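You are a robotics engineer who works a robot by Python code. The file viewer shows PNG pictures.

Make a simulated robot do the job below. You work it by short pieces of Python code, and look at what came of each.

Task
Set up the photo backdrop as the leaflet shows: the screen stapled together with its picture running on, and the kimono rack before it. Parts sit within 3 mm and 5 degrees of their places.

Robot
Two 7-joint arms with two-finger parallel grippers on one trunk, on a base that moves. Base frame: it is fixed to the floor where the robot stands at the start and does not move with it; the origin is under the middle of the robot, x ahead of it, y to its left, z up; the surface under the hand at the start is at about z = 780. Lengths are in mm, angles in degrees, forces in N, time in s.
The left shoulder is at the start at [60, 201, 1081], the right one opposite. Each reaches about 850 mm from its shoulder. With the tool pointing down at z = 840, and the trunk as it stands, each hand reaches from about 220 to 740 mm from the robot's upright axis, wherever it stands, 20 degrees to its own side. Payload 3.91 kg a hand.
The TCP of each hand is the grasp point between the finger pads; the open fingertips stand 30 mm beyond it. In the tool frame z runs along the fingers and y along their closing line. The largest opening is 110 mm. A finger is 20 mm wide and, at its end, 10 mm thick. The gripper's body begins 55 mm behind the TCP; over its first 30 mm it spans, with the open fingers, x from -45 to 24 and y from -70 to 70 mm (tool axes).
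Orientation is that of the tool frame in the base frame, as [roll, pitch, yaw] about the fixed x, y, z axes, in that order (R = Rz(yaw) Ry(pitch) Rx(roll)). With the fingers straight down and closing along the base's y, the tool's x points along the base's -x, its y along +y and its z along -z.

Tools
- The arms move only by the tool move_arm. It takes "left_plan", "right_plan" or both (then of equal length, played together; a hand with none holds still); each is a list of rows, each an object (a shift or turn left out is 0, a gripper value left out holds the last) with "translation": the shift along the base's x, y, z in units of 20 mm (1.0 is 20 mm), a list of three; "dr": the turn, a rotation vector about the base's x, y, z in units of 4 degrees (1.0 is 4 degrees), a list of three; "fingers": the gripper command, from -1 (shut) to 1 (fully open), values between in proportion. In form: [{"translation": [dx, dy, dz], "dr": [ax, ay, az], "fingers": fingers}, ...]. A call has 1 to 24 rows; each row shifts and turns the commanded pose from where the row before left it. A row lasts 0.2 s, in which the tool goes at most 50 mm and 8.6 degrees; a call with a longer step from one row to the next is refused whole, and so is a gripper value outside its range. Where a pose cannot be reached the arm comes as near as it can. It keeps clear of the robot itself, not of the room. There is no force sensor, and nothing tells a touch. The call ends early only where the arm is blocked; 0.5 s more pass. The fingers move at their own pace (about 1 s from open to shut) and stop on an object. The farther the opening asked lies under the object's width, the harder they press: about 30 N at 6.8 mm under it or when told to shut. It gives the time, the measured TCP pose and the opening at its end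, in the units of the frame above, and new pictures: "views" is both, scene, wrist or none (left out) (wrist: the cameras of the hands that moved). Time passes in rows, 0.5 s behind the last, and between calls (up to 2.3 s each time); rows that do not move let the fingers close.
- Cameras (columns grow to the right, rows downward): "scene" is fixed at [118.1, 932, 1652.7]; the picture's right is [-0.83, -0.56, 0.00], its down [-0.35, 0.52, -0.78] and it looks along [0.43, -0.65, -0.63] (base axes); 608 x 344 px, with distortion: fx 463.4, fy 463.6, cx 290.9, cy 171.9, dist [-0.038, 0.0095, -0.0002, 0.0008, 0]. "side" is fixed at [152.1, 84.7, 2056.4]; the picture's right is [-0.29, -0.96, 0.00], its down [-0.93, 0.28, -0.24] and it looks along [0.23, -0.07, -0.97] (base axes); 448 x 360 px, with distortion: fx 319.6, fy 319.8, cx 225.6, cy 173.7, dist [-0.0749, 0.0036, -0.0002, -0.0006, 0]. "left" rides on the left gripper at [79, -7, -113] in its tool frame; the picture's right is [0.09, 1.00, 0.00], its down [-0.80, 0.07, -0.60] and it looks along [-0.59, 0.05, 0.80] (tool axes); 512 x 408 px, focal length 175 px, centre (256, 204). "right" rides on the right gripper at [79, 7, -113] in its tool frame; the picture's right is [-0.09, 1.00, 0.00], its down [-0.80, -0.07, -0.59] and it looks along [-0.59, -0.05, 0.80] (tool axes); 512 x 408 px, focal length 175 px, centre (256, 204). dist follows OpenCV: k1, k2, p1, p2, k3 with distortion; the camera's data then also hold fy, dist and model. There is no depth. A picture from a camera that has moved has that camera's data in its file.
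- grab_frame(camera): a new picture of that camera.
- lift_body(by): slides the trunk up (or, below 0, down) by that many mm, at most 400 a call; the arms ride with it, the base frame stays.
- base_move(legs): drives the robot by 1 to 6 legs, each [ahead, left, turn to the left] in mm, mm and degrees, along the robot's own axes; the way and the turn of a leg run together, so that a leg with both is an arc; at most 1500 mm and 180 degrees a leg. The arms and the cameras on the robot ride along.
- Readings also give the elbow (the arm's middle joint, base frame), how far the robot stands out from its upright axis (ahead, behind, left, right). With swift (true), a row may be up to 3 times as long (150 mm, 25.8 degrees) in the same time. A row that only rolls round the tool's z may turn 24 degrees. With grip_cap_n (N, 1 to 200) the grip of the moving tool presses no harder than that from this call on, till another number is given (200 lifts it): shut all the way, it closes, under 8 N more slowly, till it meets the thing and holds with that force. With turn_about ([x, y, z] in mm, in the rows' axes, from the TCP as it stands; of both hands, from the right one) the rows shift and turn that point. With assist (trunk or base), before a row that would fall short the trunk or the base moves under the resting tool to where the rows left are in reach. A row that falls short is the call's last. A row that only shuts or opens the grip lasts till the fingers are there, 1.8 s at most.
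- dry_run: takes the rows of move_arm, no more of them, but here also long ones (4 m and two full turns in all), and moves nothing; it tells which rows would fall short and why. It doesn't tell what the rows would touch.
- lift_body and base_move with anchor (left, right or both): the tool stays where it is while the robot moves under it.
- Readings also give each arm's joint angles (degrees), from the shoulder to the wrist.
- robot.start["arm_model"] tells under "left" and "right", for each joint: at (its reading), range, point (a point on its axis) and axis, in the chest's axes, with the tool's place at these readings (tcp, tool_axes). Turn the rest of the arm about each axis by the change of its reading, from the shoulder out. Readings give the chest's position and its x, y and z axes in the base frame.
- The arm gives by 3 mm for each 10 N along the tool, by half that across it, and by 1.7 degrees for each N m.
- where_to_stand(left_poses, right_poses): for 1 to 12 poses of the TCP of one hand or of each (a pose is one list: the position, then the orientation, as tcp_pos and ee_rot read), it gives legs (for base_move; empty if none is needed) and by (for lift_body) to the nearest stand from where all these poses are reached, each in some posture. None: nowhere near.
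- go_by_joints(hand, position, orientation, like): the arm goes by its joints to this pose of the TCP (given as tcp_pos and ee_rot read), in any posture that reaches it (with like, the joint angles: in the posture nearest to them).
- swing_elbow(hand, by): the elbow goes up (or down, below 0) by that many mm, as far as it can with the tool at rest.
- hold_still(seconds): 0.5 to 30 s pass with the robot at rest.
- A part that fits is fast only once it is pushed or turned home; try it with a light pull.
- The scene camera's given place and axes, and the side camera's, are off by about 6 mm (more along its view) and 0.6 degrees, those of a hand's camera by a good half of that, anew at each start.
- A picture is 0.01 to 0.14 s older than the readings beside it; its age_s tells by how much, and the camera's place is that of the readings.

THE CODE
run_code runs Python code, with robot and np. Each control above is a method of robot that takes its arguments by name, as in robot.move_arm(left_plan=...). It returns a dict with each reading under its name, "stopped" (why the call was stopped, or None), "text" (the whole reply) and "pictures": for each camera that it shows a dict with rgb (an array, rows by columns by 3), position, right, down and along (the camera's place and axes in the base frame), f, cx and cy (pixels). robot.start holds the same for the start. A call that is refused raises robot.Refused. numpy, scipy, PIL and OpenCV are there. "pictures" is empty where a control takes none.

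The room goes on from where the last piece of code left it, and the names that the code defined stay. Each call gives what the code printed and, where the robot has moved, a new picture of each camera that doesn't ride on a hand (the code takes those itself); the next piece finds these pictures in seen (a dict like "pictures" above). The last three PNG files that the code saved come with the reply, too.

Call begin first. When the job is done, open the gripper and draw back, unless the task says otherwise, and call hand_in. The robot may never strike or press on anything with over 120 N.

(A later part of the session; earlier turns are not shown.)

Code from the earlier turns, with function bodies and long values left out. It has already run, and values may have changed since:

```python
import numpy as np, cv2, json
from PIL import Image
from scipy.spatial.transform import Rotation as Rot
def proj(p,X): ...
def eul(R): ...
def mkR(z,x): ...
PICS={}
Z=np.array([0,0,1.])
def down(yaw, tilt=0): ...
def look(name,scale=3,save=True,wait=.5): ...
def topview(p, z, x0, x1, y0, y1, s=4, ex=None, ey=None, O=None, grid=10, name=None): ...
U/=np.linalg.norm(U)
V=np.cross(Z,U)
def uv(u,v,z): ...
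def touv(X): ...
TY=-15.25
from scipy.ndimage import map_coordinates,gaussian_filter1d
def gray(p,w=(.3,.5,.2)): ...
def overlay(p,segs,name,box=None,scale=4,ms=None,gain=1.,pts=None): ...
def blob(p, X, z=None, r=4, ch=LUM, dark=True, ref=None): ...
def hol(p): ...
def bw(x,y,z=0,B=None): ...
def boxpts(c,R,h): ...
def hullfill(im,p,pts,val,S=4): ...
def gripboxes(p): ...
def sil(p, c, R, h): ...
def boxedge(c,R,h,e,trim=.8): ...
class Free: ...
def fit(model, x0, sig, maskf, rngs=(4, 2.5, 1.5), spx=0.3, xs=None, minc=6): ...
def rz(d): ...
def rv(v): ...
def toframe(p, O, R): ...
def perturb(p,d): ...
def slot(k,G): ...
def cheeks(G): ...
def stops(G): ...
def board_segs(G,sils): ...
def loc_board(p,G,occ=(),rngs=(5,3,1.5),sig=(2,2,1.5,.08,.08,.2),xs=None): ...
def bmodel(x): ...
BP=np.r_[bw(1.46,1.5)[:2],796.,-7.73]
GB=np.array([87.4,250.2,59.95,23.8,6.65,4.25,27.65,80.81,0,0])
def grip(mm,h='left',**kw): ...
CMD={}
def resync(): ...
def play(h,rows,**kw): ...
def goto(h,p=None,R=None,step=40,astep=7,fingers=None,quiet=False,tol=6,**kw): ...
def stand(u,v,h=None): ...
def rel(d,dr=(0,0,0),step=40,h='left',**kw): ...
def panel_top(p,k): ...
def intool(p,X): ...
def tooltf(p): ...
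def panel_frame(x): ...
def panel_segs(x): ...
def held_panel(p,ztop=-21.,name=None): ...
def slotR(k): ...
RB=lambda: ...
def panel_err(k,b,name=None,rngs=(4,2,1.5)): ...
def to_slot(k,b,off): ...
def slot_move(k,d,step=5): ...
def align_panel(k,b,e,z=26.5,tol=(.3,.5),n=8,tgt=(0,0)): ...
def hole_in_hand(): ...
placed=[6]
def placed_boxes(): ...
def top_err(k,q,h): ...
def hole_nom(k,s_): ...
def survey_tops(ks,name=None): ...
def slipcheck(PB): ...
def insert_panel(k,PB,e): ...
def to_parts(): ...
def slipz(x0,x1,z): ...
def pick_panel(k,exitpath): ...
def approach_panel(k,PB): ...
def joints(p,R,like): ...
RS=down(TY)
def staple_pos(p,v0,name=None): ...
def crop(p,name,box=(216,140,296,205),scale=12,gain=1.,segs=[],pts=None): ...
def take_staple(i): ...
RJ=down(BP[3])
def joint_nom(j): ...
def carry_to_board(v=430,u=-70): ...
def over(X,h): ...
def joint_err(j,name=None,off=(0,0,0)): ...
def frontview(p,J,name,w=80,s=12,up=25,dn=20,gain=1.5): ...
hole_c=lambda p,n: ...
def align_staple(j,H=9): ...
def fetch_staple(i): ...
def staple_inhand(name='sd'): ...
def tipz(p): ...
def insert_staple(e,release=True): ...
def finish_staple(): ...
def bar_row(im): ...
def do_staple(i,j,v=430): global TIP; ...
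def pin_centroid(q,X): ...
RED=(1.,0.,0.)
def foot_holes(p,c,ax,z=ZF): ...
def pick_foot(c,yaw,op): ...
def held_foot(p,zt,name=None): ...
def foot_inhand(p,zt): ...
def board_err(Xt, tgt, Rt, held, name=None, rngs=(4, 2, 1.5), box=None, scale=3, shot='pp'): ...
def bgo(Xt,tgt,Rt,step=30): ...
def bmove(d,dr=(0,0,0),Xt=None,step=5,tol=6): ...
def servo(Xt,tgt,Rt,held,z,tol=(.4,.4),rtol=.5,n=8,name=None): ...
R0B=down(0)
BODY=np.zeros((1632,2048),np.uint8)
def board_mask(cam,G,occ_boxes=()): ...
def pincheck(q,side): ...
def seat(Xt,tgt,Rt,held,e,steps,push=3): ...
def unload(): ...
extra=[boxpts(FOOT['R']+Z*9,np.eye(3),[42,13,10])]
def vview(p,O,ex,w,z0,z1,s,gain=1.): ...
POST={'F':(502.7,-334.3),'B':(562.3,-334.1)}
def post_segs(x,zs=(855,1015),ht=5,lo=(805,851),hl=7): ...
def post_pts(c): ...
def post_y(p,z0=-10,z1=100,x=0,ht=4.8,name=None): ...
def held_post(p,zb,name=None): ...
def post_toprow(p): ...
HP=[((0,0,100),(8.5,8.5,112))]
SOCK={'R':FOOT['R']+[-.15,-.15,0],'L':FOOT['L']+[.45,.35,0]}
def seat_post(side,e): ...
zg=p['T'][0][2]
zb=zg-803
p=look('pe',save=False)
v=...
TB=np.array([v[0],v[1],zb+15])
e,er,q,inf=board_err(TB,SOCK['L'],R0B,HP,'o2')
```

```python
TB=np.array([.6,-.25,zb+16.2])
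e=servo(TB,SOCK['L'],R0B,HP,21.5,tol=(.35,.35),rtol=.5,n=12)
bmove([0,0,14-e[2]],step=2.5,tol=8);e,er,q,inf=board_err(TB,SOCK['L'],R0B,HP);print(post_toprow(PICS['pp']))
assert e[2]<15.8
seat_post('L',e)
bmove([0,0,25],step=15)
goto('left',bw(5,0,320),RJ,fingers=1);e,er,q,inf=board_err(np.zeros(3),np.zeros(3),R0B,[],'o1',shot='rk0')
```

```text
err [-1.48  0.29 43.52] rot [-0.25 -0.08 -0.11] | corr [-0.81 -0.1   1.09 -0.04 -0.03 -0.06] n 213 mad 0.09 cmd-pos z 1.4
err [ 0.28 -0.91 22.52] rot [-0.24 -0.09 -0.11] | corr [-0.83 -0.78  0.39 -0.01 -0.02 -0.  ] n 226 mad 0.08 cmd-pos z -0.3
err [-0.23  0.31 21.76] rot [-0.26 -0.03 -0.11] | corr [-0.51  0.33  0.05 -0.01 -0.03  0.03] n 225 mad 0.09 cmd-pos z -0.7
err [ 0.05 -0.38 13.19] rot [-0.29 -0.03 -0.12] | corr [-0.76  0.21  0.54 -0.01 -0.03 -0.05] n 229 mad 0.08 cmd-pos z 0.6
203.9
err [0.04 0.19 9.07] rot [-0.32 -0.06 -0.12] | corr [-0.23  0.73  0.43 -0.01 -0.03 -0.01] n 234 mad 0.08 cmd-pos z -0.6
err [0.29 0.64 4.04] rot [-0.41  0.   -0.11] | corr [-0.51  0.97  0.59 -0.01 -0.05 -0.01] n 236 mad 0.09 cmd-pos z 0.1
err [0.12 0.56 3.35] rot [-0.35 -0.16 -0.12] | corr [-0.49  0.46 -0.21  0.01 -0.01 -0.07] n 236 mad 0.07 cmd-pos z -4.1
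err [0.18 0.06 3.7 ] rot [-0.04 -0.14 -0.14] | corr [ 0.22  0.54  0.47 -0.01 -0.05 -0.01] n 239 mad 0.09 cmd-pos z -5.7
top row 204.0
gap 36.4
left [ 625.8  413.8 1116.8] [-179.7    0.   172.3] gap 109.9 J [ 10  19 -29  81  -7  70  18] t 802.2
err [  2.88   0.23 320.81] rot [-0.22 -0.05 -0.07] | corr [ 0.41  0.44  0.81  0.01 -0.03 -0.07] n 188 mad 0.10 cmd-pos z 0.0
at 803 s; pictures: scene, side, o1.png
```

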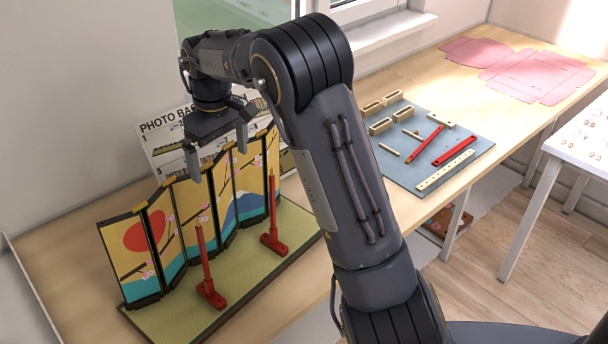

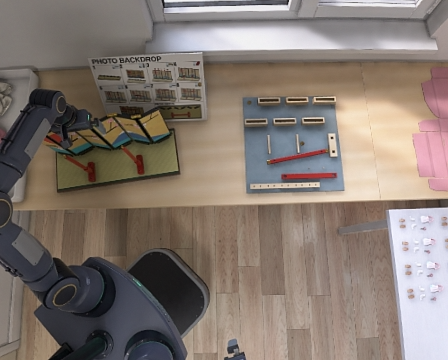

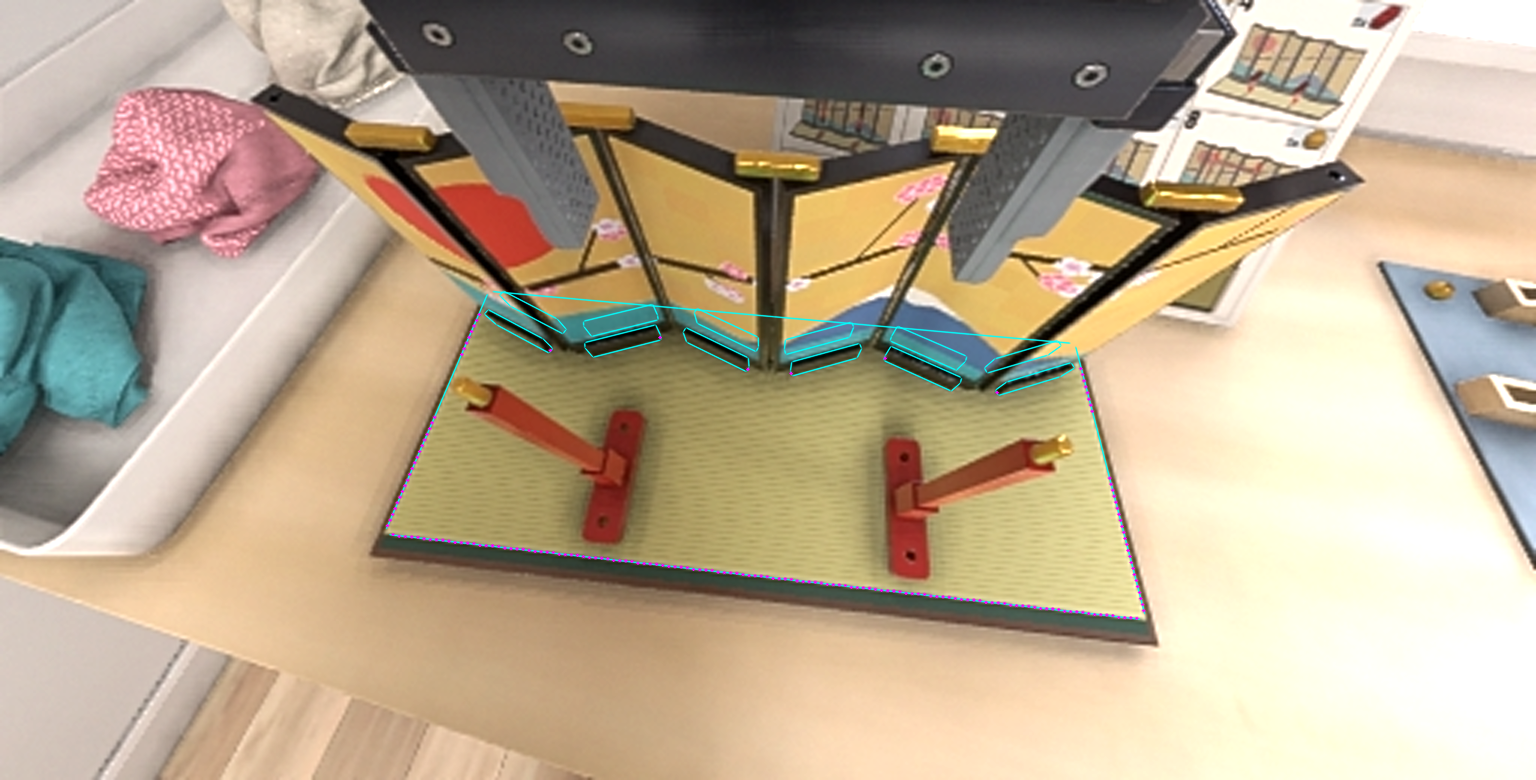

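```python
RQ={'rk0':q}
for nm,P,R in(('rk1',bw(0,110,305),down(BP[3]-20)),('rk2',bw(0,-110,305),down(BP[3]+20)),('rk3',bw(-40,-30,305),down(BP[3]-90)),('rk4',bw(-40,30,305),down(BP[3]+90))):
    if nm=='rk4': goto('left',bw(-60,0,330),RJ,quiet=True,fingers=60/55-1)
    goto('left',P,R,quiet=True,fingers=(60 if nm in('rk3','rk4') else 110)/55-1)
    e,er,q,inf=board_err(np.zeros(3),np.zeros(3),R0B,[],shot=nm);RQ[nm]=q
goto('left',bw(-60,0,330),RJ)
def postbox(v,side):
    b=SOCK[side]+[v[2],v[3],68];t=SOCK[side]+[v[0],v[1],v[6]];z=(t-b)/np.linalg.norm(t-b)
    return (b+t)/2,mkR(z,rz(v[4])[:,0]),np.array([v[5],v[5],np.linalg.norm(t-b)/2])
PV={}
for side in'RL':
    v0=np.array([0,0,0,0,0,4.8,229.5]);qs=list(RQ.values());sl=[[e for e in sil(q,*postbox(v0,side)) if e[0]==2] for q in qs]
    def model(v):
        b=postbox(v,side);out=[]
        for q,es in zip(qs,sl):
            S=[]
            for e_ in es:
                A,B,n=boxedge(*b,e_,trim=4)
                for f0,f1 in((.15,.6),(.6,1)): S.append((A+(B-A)*f0,A+(B-A)*f1,n,(0,1.,0)))
            out.append((q,S))
        return out
    def mk(v,vi,cam):
        occ=BODY.copy()
        for b in gripboxes(cam): hullfill(occ,cam,b,1)
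        return Free(None,occ)
    v,inf=fit(model,v0,[3,3,.4,.4,3,.5,.01],mk,(4,2,1.5));PV[side]=v;print(side,v,inf['sd'],inf['mad'],inf['n'])
ims=[]
for nm,q in RQ.items():
    row=[]
    for side in'RL':
        c,R,h=postbox(PV[side],side);t=c+R[:,2]*h[2];u_,v_=proj(q,t+Z*8)[0]
        if 22<u_<490 and 22<v_<225:
            cs=[t+R@[a*h[0],b*h[0],0] for a,b in((1,1),(1,-1),(-1,-1),(-1,1))]
            row.append(overlay(q,[(cs[i],cs[(i+1)%4]) for i in range(4)]+[(t,t+Z*20)],None,box=(int(u_)-20,int(v_)-20,int(u_)+20,int(v_)+20),scale=8))
        else: row.append(np.zeros((320,320,3),np.uint8))
    ims.append(np.vstack(row))
Image.fromarray(np.hstack(ims)).save('o1.png')
```

```text
err [ -1.27 111.99 305.41] rot [  0.    -0.19 -19.89] | corr [-0.06  0.34  0.88 -0.04 -0.02 -0.06] n 190 mad 0.05 cmd-pos z 0.5
err [  -1.05 -110.59  304.41] rot [ 0.3   0.03 19.99] | corr [-0.41 -0.45  1.38  0.05 -0.02 -0.01] n 185 mad 0.02 cmd-pos z 2.0
err [-41.61 -30.05 306.19] rot [  0.14   0.13 -89.98] | corr [-0.2  -0.86  1.28 -0.03 -0.    0.02] n 119 mad 0.16 cmd-pos z 0.1
err [-42.04  33.37 305.4 ] rot [ 0.04  0.01 89.99] | corr [-0.9   1.49  1.04  0.03  0.   -0.06] n 110 mad 0.13 cmd-pos z 0.7
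left [ 563.4  422.3 1125.1] [-179.8   -0.1  172.1] gap 60.0 J [  8   8 -22  94 -15  68  27] t 820.4
R [  0.46   0.41   0.27   0.42   4.81   4.58 229.5 ] [0.07 0.18 0.11 0.3  0.64 0.04 0.01] 0.19496344690643608 164
L [  0.43   0.12   0.56   0.19  -3.97   4.55 229.5 ] [0.07 0.19 0.11 0.3  0.85 0.05 0.01] 0.14599776727292357 162
at 820 s; pictures: scene, side, o1.png
```

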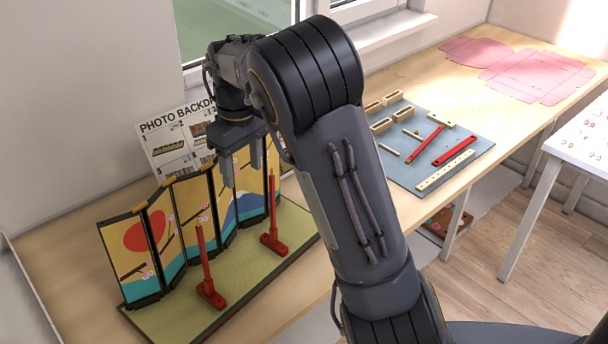

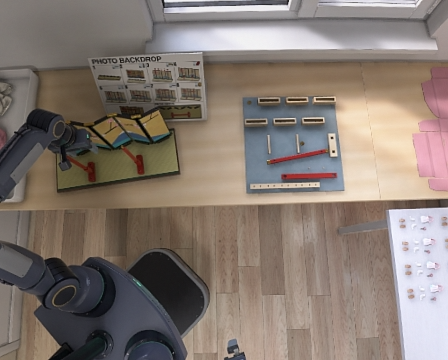

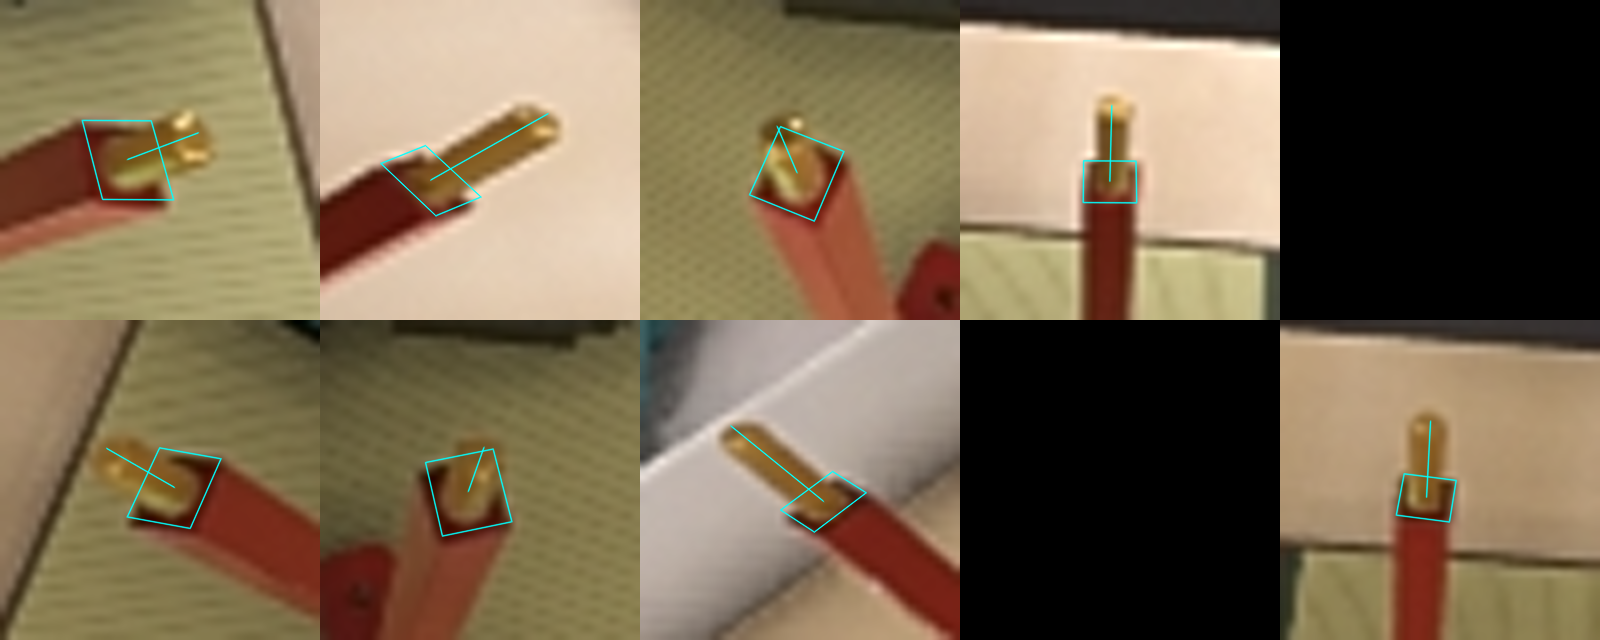

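```python
CH=(-1.,1.,0.)
for side in'RL':
    v0=np.array([0,0,0,0,0,4.8,228.5]);qs=list(RQ.values());sl=[[e for e in sil(q,*postbox(v0,side)) if e[0]==2] for q in qs]
    def model(v):
        b=postbox(v,side);out=[]
        for q,es in zip(qs,sl):
            S=[]
            for e_ in es:
                A,B,n=boxedge(*b,e_,trim=6)
                for f0,f1 in((.3,.65),(.65,1)): S.append((A+(B-A)*f0,A+(B-A)*f1,n,CH))
            out.append((q,S))
        return out
    v,inf=fit(model,v0,[3,3,.4,.4,3,.5,.01],mk,(4,2,1.5));PV[side]=v;print(side,v,inf['sd'],inf['mad'],inf['n'])
goto('left',uv(400,600,1130),RS,fingers=40/55-1)
stand(-170,-170,-45)
goto('left',uv(430,-227,1000),RS);goto('left',uv(440,-227,880),RS,fingers=1);p=look('lb0',save=False)
topview(p,798,380,430,-350,-100,s=6,ex=U,name='o1');
```

```text
R [ -0.1   -0.4   -0.06  -0.04   3.36   4.7  228.5 ] [0.07 0.18 0.13 0.32 0.64 0.04 0.01] 0.13218188019844668 143
L [  0.18   0.62   0.18   0.06  -0.53   4.65 228.5 ] [0.08 0.17 0.14 0.33 0.91 0.05 0.01] 0.13107306329294116 142
left [ 543.7  475.1 1129.6] [-179.7    0.   164.4] gap 39.9 J [ 10   0 -23 101 -18  68  16] t 821.4
stand [-169.84 -162.16] -45.5 tcp [ 376.25  -69.62 1129.5 ]
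left [ 353.4 -330.7 1000.1] [-179.9   -0.1  164.6] gap 39.9 J [  6  30 -18  93 -12  51  30] t 826.7
left [ 363.  -334.1  877.9] [179.8  -0.5 164.6] gap 109.5 J [ 14  46 -17  91 -10  37  28] t 828.0
at 828 s; pictures: scene, side, o1.png
```

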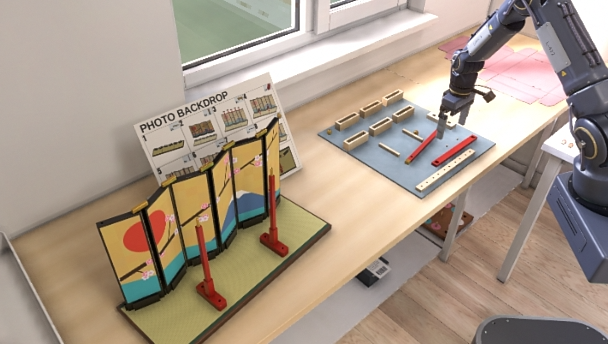

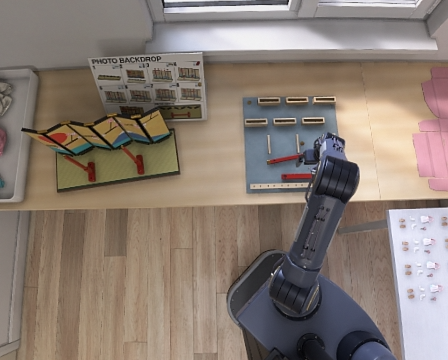

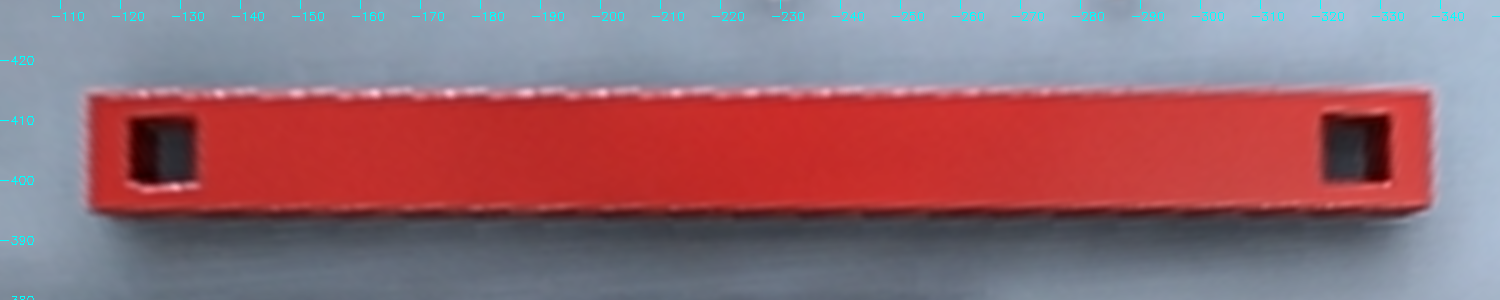

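```python
def bar_segs(c,R,hw=10,hl=112,hole=6,xin=22):
    # c: top centre ; R: x towards camera-side end, z up
    P=lambda a,b:c+R@[a,b,0];S=[]
    for s_ in(-1,1):
        for a,b in((xin,55),(55,85),(85,hl-14)): S.append((P(a,s_*hw),P(b,s_*hw),R[:,1]*s_,CH))
        if hole:
            S.append((P(100-hole*.6,s_*hole),P(100+hole*.6,s_*hole),R[:,1]*s_,RED))
            S.append((P(100+s_*hole,-hole*.6),P(100+s_*hole,hole*.6),R[:,0]*s_,RED))
    if hole: S.append((P(hl,-hw*.7),P(hl,hw*.7),R[:,0],CH))
    return S
def occmask(v,vi,cam):
    occ=BODY.copy()
    for b in gripboxes(cam): hullfill(occ,cam,b,1)
    return Free(None,occ)
def fit_bar(p,c0,R0,sig=(3,3,.5,2,.01,.3,.3),name=None,hw=10,hole=6,hl=112):
    def pose_(v): return c0+R0@v[:3],R0@rv([0,v[4],v[3]])
    f=lambda v:[(p,bar_segs(*pose_(v),hw=hw+v[5],hole=hole+v[6] if hole else 0,hl=hl+v[5]))]
    v,inf=fit(f,np.zeros(7),sig,occmask,(4,2,1.5),spx=.25)
    print('bar fit',v,'mad %.2f'%inf['mad'],inf['n'])
    if name: overlay(p,f(v)[0][1],name,box=(196,0,316,200),scale=5,ms=inf['ms'])
    return pose_(v)
RBAR=down(TY-90,-10)
cb=uv(404.9,-226.6,797.5);Rb=np.stack([V,-U,Z],1)
def bar_target(c,R): return c-R[:,0]*5.2+Z*22.8
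goto('left',uv(405,-232,900),RBAR,fingers=28/55-1);goto('left',bar_target(cb,Rb)+Z*20,RBAR,step=20)
p=look('la',save=False);cb,Rb=fit_bar(p,cb,Rb,name='o1');print(touv(cb),touv(p['T'][0]),eul(Rb),eul(p['T'][1]))
```

```text
left [ 330.  -330.7  899. ] [-179.8   -9.8   74.6] gap 28.6 J [ 16  43  -3  95 -36  47 -36] t 831.4
left [ 330.5 -329.6  838.8] [-179.8   -9.9   74.8] gap 28.6 J [ 17  51  -5  93 -38  40 -33] t 832.6
bar fit [ 0.64  0.52  0.02  0.07 -0.   -0.12 -0.52] mad 0.07 127
[ 404.38 -225.96  797.52] [ 404.42 -231.63  839.13] [-0.   -0.   74.83] [-179.77   -9.91   74.72]
at 833 s; pictures: scene, side, o1.png
```

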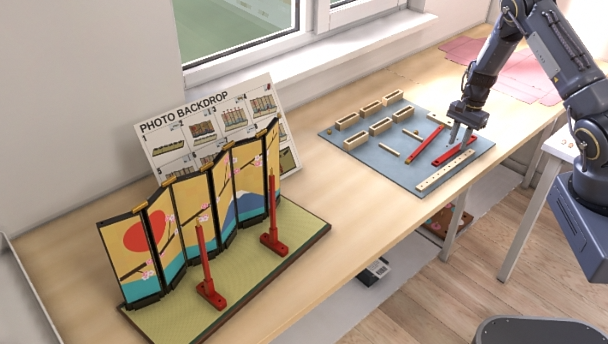

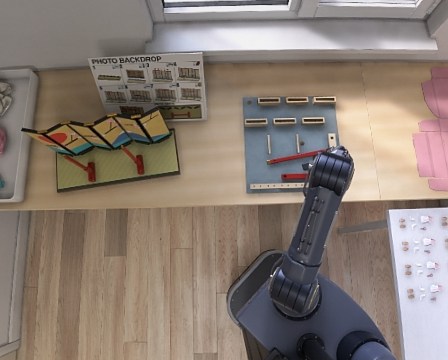

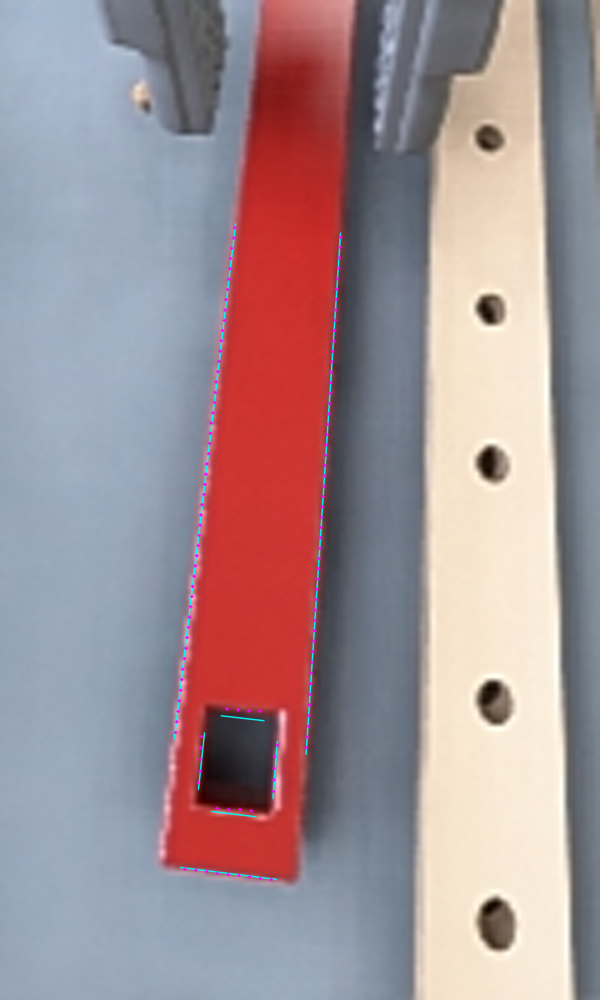

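```python
def grasp_bar(cb,Rb,zt,**kw):
    for i in range(3):
        d=bar_target(cb,Rb);d[2]=820.3;d=d-p_last()['T'][0]
        if i>0 and abs(d@Rb[:,1])<.9 and abs(d[2])<.7 and abs(d@Rb[:,0])<1.5: break
        rel(d*(1 if i==0 else .8),step=6);p=look('la',save=False);cb,Rb=fit_bar(p,np.r_[cb[:2],zt],Rb,**kw);print(touv(cb),touv(p['T'][0]))
    grip(0);p=look('lb',save=False);cb,Rb=fit_bar(p,np.r_[cb[:2],zt],Rb,**kw);t,R=p['T']
    return R.T@(cb-t),R.T@Rb
p_last=lambda:PICS['la']
cT,RT=grasp_bar(cb,Rb,797.5,hl=112.7,hole=5.7);print(cT,RT)
rel([0,0,15],step=5);rel([0,0,70],step=20);p=look('lc',save=False)
c2,R2=fit_bar(tooltf(p),cT,RT,name='o1',hl=112.7,hole=5.7,sig=(3,3,.01,2,.01,.3,.3));print(c2)
```

```text
bar fit [-0.92 -0.13  0.11  0.03 -0.   -0.22 -0.05] mad 0.07 149
[ 404.51 -226.88  797.61] [ 404.32 -231.61  820.14]
gap 19.0
bar fit [ 0.9  -0.14  0.16  0.1  -0.   -0.13 -0.03] mad 0.08 148
[ 0.99 -0.18 23.55] [[ 0.99 -0.    0.17]
 [-0.   -1.   -0.  ]
 [ 0.17  0.   -0.99]]
bar fit [ 0.18 -0.15 -0.    0.07  0.   -0.27 -0.22] mad 0.04 148
[ 1.17 -0.03 23.58]
at 839 s; pictures: scene, side, o1.png
```

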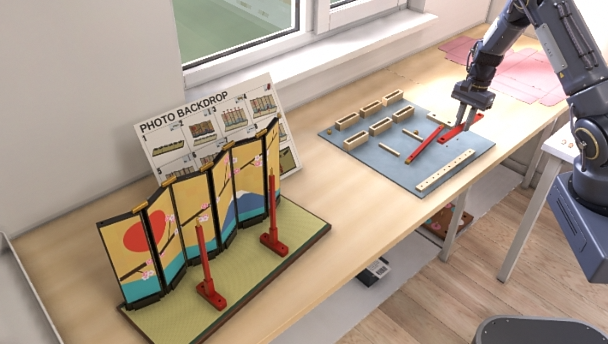

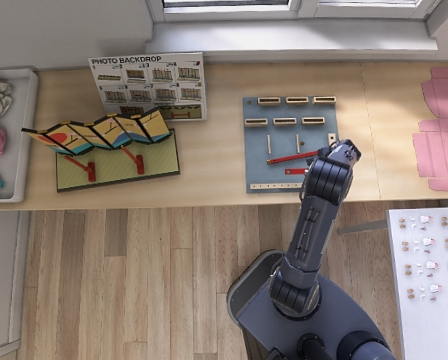

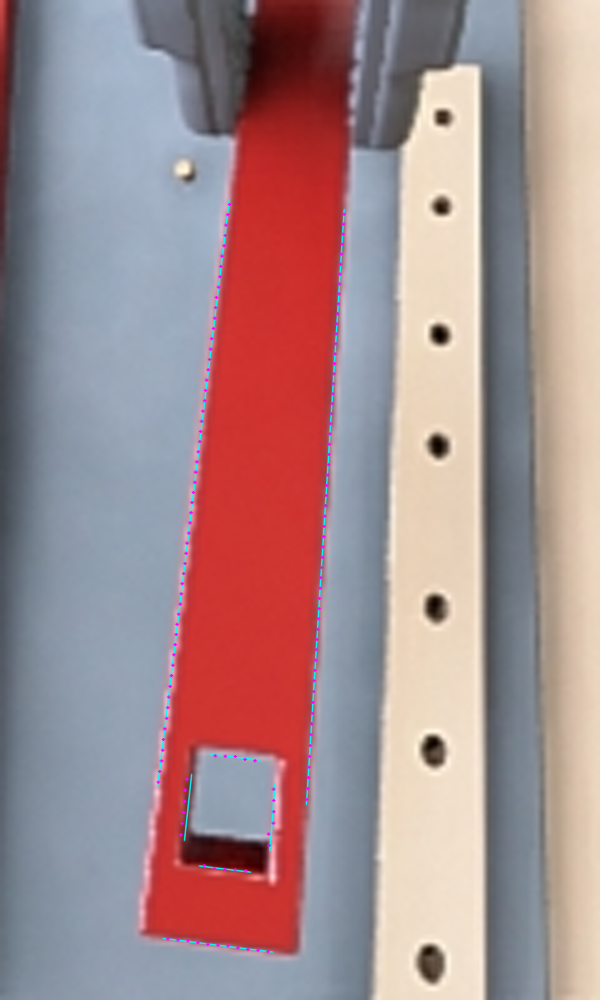

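```python
cT=(cT+c2)/2;RT=Rot.from_matrix([RT,R2]).mean().as_matrix()
PT={'R':np.array([-39.8,-100.1,228.5]),'L':np.array([-39.1,100.9,228.5])}
def bar_goal(cT,RT,th):
    d=PT['L']-PT['R'];Rb=mkR(Z,d*[1,1,0]);return cT+RT@[0,0,-th],Rb@RT.T
XB,RBt=bar_goal(cT,RT,9.5);MID=(PT['L']+PT['R'])/2*[1,1,0]
extra=[boxpts(SOCK[s_]+Z*133,np.eye(3),[7.5,7.5,117]) for s_ in'RL']
def placed_boxes():
    out=[]
    for k in placed:
        c,R=slot(k,GB);out.append(boxpts(c+Z*142,R,[6.5,41,118]))
    return out
def loc_board(p,G,occ=(),rngs=(5,3,1.5),sig=(2,2,1.5,.08,.08,.2),xs=None):
    q=toframe(p,BP[:3],rz(BP[3]));sils=[sil(q,*b) if i%2==0 else [] for i,b in enumerate(cheeks(G))]
    sils=[[e for e in es if not(e[0]!=2 and e[2]==2 and e[4]==1)] for es in sils];segs=board_segs(G,sils)
    for s_ in'RL':
        b=(SOCK[s_]+Z*9,np.eye(3),np.array([39.7,11.8,9.]))
        for e in sil(q,*b):
            if e[0]==0:
                A,B,n=boxedge(*b,e,trim=8);segs.append((A,B,n,CH))
    x,inf=fit(lambda x:[(perturb(q,x),segs)],np.zeros(6),sig,lambda x,vi,cam:board_mask(cam,G,occ(cam) if callable(occ) else occ),rngs,xs=xs)
    inf['segs']=segs;inf['x']=x
    return perturb(q,x),inf
def board_err(Xt,tgt,Rt,held,name=None,rngs=(4,2,1.5),box=None,scale=3,shot='pp'):
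    p=look(shot,save=False)
    occ=lambda cam:placed_boxes()+extra+[boxpts(cam['T'][0]+cam['T'][1]@np.array(b[0],float),cam['T'][1]@(b[2] if len(b)>2 else np.eye(3)),b[1]) for b in held]
    q,inf=loc_board(p,GB,occ,rngs,sig=(2,2,.7,.06,.06,.2))
    t,R=q['T'];e=t+R@Xt-tgt;er=Rot.from_matrix(R@Rt.T).as_rotvec(degrees=True)
    print('err',e,'rot',er,'| corr',inf['x'],'n',inf['n'],'mad %.2f'%inf['mad'],'cmd-pos z %.1f'%(CMD['left'][0][2]-p['T'][0][2]))
    if name: overlay(q,inf['segs'],name,box=box,scale=scale,ms=inf['ms'],gain=1.3)
    return e,er,q,inf
HB=[(cT+RT@[0,0,-5],(114,11,6),RT)]
goto('left',uv(370,-60,1130),RBAR,step=25)
stand(-140,430,-45)
bgo(XB,MID+[-30,0,290],RBt,20);bgo(XB,MID+[0,0,263],RBt,12)
e,er,q,inf=board_err(XB,MID,RBt,HB,'o1');print(inf['sd'])
def barview(q,name,side='L',hole=5.7):
    t,R=q['T'];c=t+R@cT;Rb=R@RT;P=PT[side]
    cs=[P+[a*4.7,b*4.7,0] for a,b in((1,1),(1,-1),(-1,-1),(-1,1))]
    segs=bar_segs(c,Rb,hl=112.7,hole=hole)+[(cs[i],cs[(i+1)%4]) for i in range(4)]+[(P,P+Z*20)]
    a=overlay(q,segs,None,box=(226,0,286,70),scale=10,gain=1.3);b=overlay(q,[],None,box=(226,0,286,70),scale=10,gain=1.3)
    Image.fromarray(np.hstack([a,b])).save(name+'.png')
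barview(q,'o2')
```

```text
left [ 342.4 -158.4 1129.5] [-179.8   -9.9   74.8] gap 19.0 J [ 24   1  -5 102 -28  72 -64] t 841.8
stand [-131.88  421.14] -45.6 tcp [ 414.55  522.29 1129.1 ]
err [ -1.46   0.64 260.27] rot [-0.04  0.15  0.02] | corr [-0.23  1.44 -1.19 -0.02 -0.    0.14] n 139 mad 0.24 cmd-pos z 1.6
[0.44 0.5  0.44 0.06 0.06 0.05]
at 848 s; pictures: scene, side, o1.png, o2.png
```

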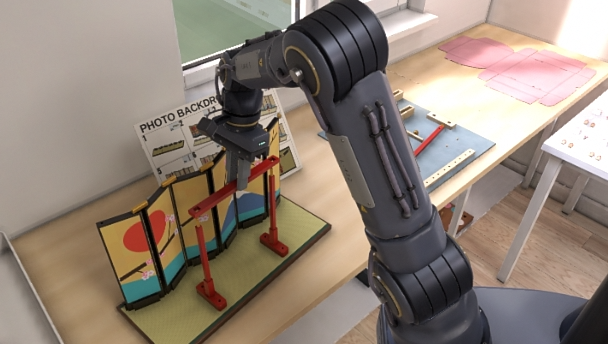

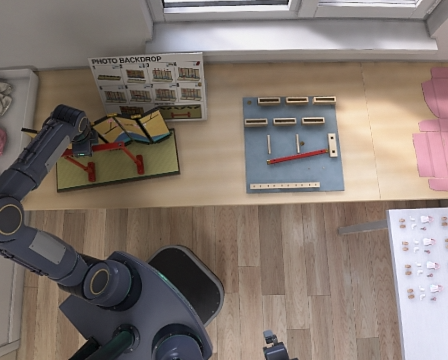

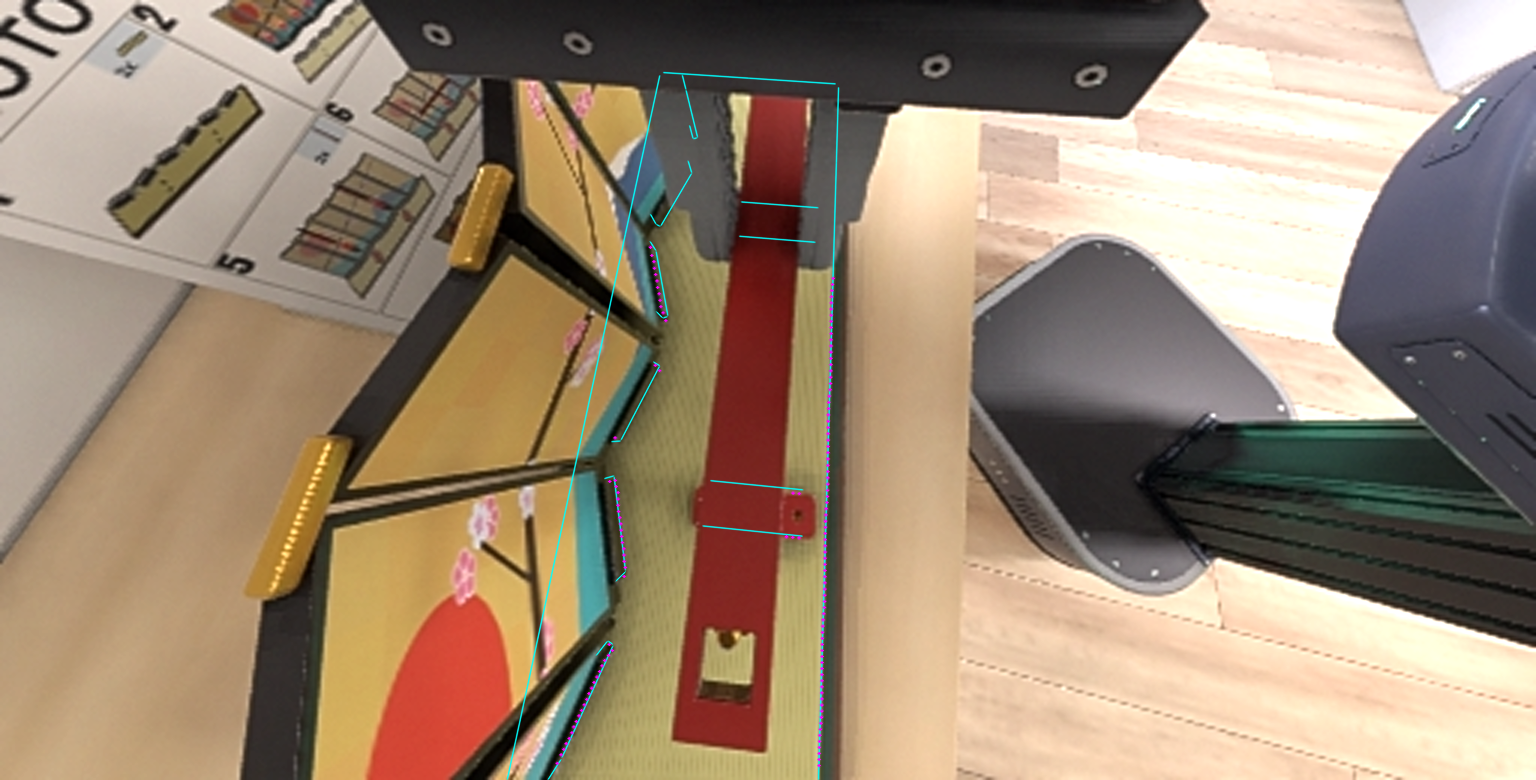

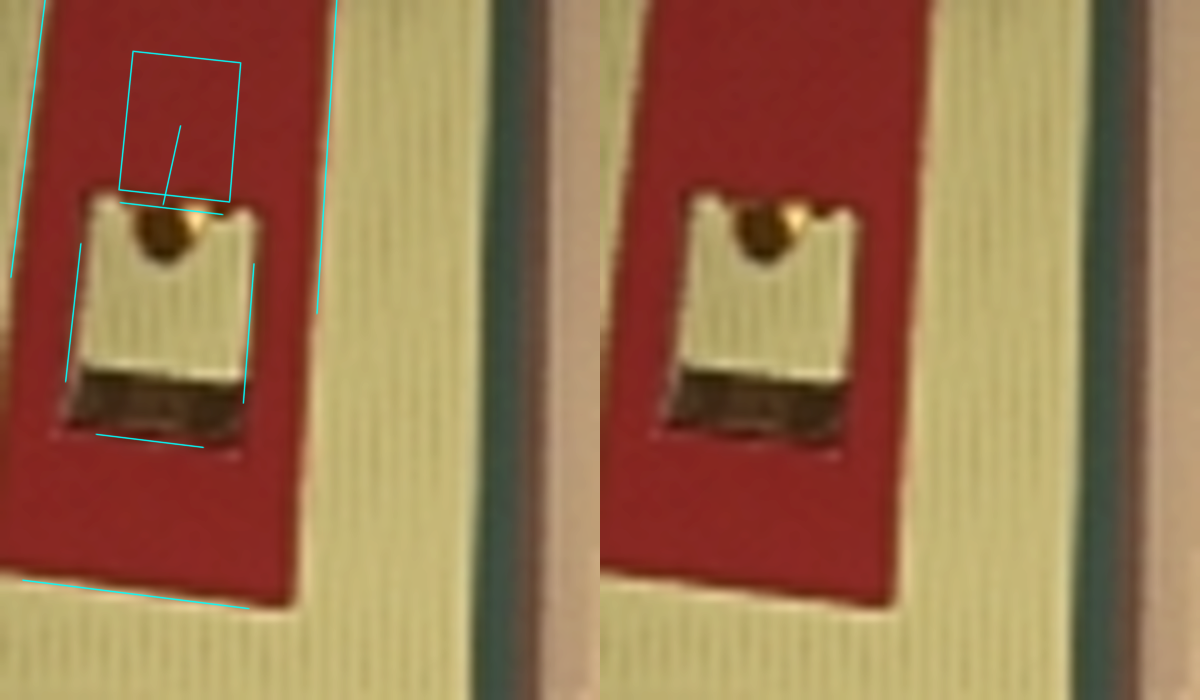

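```python
c3,R3=fit_bar(tooltf(PICS['pp']),cT,RT,hl=112.7,hole=5.7,sig=(.5,1,2,1,1,.1,.1));print(c3)
bmove([1.4,0,252-e[2]],step=4);e,er,q,inf=board_err(XB,MID,RBt,HB);barview(q,'o1')
bmove([-e[0],0,238-e[2]],step=3);e,er,q,inf=board_err(XB,MID,RBt,HB);barview(q,'o2')
```

```text
bar fit [ 0.7  -0.07 -2.79  0.02 -0.41 -0.18 -0.05] mad 0.07 122
[ 1.29 -0.02 26.43]
err [ -0.05  -1.11 255.02] rot [-0.    0.18 -0.  ] | corr [ 0.2  -0.78  0.74 -0.02 -0.01  0.12] n 152 mad 0.17 cmd-pos z 0.5
err [  0.11  -0.81 238.36] rot [ 0.    0.05 -0.06] | corr [-0.   -0.86  0.82 -0.02 -0.01 -0.02] n 154 mad 0.18 cmd-pos z 0.2
at 851 s; pictures: scene, side, o1.png, o2.png
```

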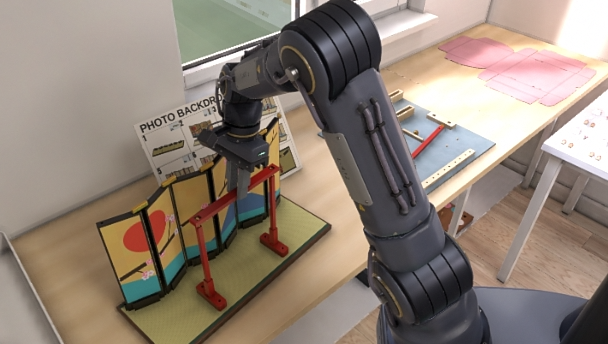

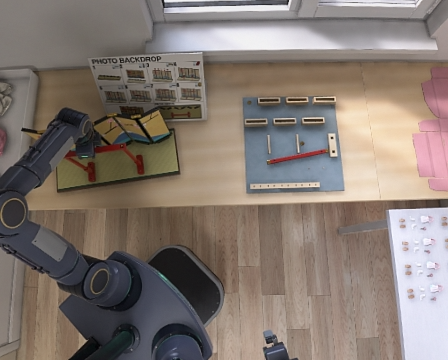

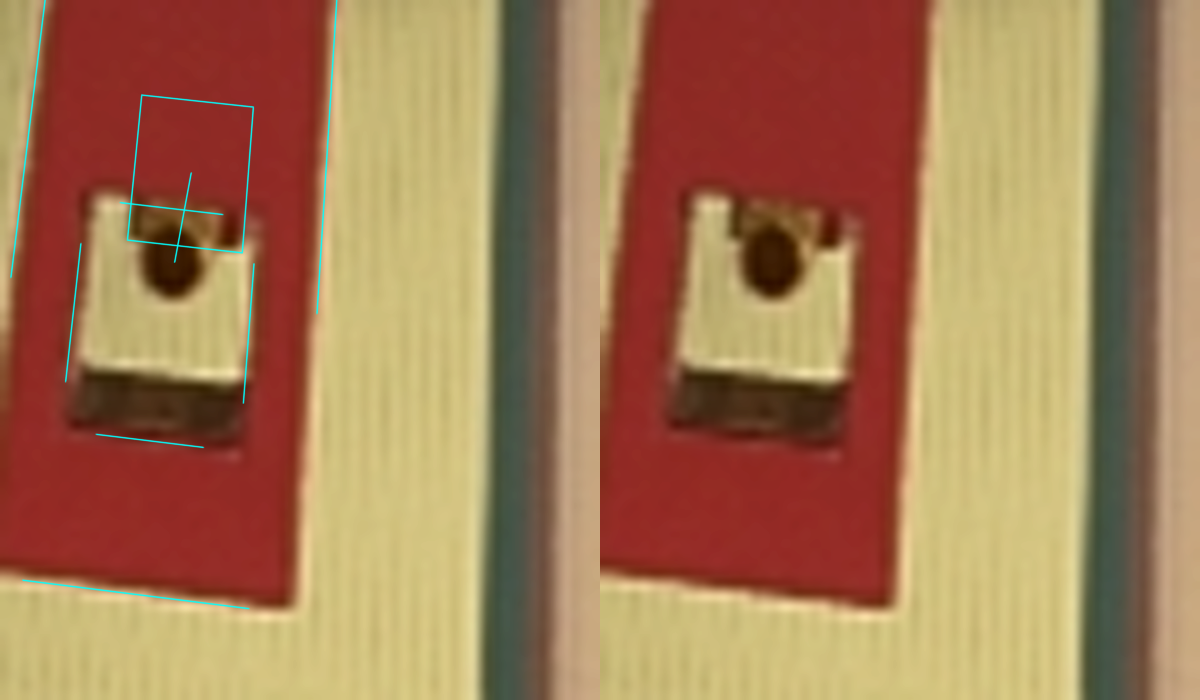

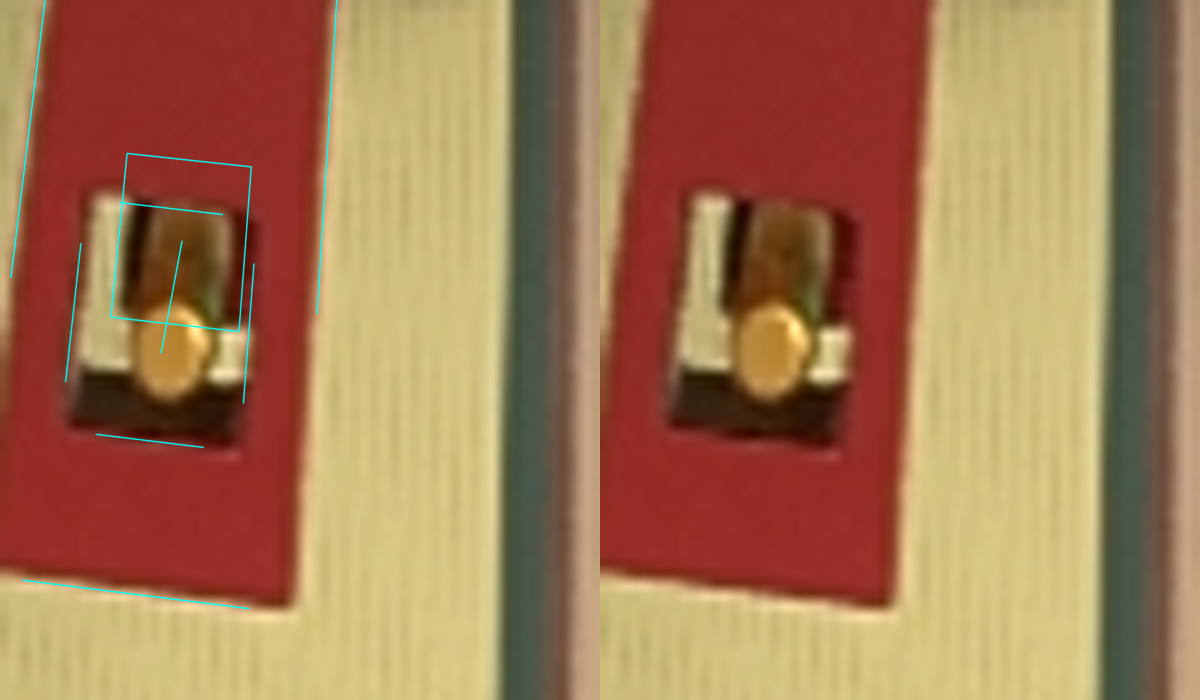

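```python
def bar_now(sig=(.5,1,2,1,1,.05,.05)):
    c,R=fit_bar(tooltf(PICS['pp']),cT,RT,hl=112.7,hole=5.6,hw=9.8,sig=sig);return c,R
c3,R3=bar_now((.5,1,2,1,.01,.05,.05));print(c3)
cT,RT=c3,R3
PT['L']+=[-.35,0,0];PT['R']+=[-.15,0,0]
XB,RBt=bar_goal(cT,RT,9.5);MID=(PT['L']+PT['R'])/2*[1,1,0]+[0,-.5,0];HB=[(cT+RT@[0,0,-5],(114,11,6),RT)]
e=servo(XB,MID,RBt,HB,231.5,tol=(.3,.5),rtol=.35,n=10)
q=loc_board(PICS['pp'],GB,lambda cam:placed_boxes()+extra+[boxpts(cam['T'][0]+cam['T'][1]@HB[0][0],cam['T'][1]@RT,HB[0][1])],sig=(2,2,.7,.06,.06,.2))[0];barview(q,'o1');bar_now();
```

```text
bar fit [ 0.36 -0.03 -1.43  0.01 -0.   -0.04  0.04] mad 0.10 130
[ 1.19 -0.07 25.03]
err [  0.45   0.07 236.9 ] rot [-0.    0.04 -0.1 ] | corr [ 0.03 -0.79  0.74 -0.02 -0.01 -0.01] n 155 mad 0.18 cmd-pos z 0.2
err [ -0.06  -0.84 231.35] rot [ 0.04  0.14 -0.12] | corr [ 0.59 -1.25  0.48 -0.02 -0.01 -0.01] n 146 mad 0.16 cmd-pos z 0.0
err [  0.1   -0.48 231.59] rot [ 0.03  0.14 -0.1 ] | corr [ 0.58 -1.19  0.41 -0.03 -0.01 -0.  ] n 145 mad 0.16 cmd-pos z -0.2
bar fit [-0.33 -0.1  -1.98  0.06 -1.42 -0.02  0.02] mad 0.08 131
at 854 s; pictures: scene, side, o1.png
```

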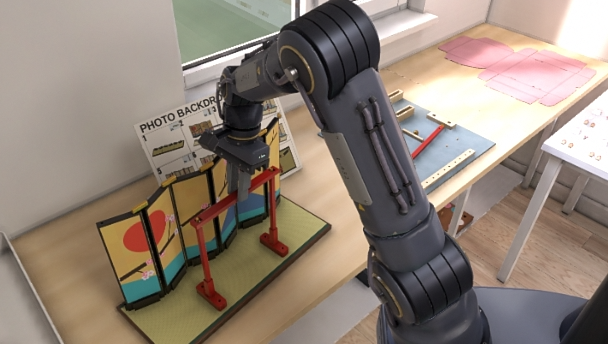

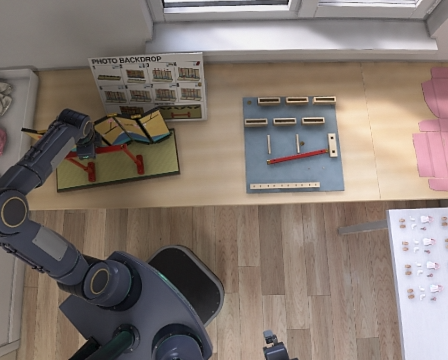

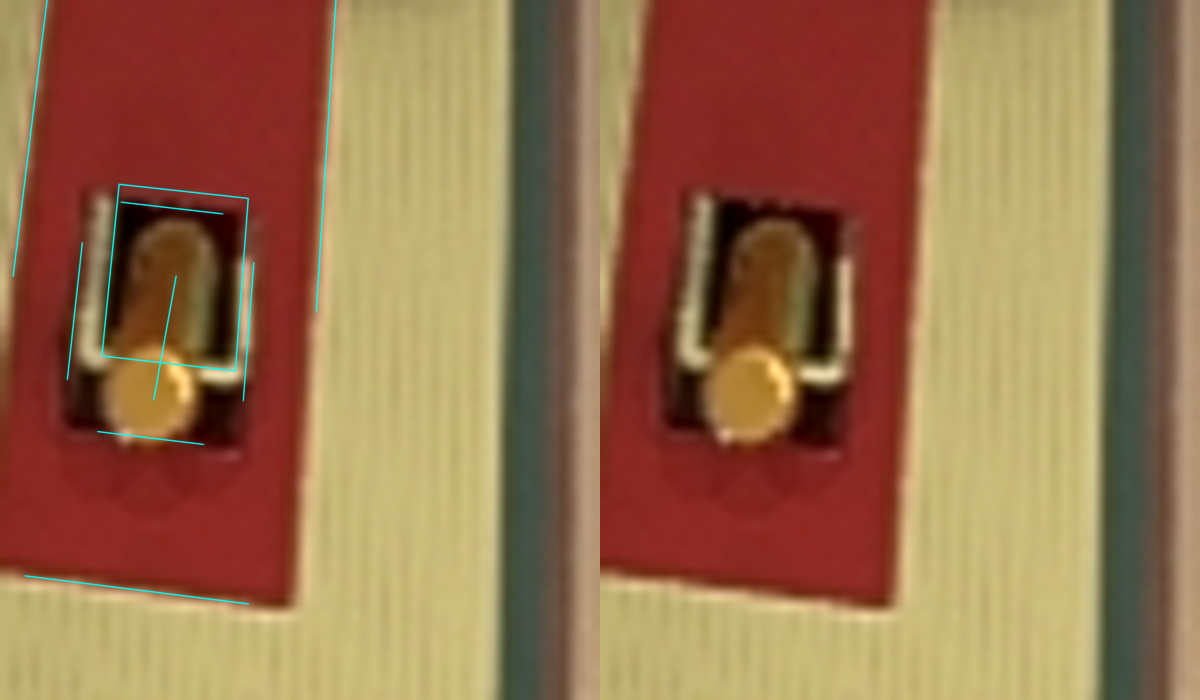

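```python
MID=MID+[-.2,.6,0]
def endrow(p):
    G=gray(p,CH);prof=G[3:18,253:261].mean(1);prof=cv2.resize(prof[:,None],(1,150),interpolation=cv2.INTER_CUBIC)[:,0];d=np.diff(gaussian_filter1d(prof,5));return 3+(np.argmin(d)+1)/10-.5
ims=[]
def bstep(z,gain=.8,step=2):
    global e
    bmove([-gain*e[0],-gain*e[1],z-e[2]],step=step,tol=8);e,er,q,inf=board_err(XB,MID,RBt,HB);print('   end row',endrow(PICS['pp']))
    ims.append(crop(PICS['pp'],None,box=(236,0,276,60),scale=9,gain=1.3));return q
e=e-[-.2,.6,0];print(endrow(PICS['pp']))
bstep(230,1.);bstep(228);bstep(226.5)
Image.fromarray(np.hstack(ims)).save('o1.png')
```

```text
9.0
err [  0.6    0.53 229.93] rot [ 0.01  0.16 -0.12] | corr [-1.09 -0.14  0.91 -0.01 -0.   -0.02] n 146 mad 0.16 cmd-pos z 0.4
   end row 9.0
err [ -0.1    0.47 228.1 ] rot [-0.07  0.14 -0.12] | corr [-0.43  0.48  1.1  -0.   -0.01 -0.01] n 149 mad 0.16 cmd-pos z 0.5
   end row 8.9
err [ -0.64   0.31 226.1 ] rot [-0.05  0.13 -0.07] | corr [ 0.44 -0.19  1.02 -0.02 -0.01  0.06] n 141 mad 0.16 cmd-pos z 0.8
   end row 9.0
at 857 s; pictures: scene, side, o1.png
```

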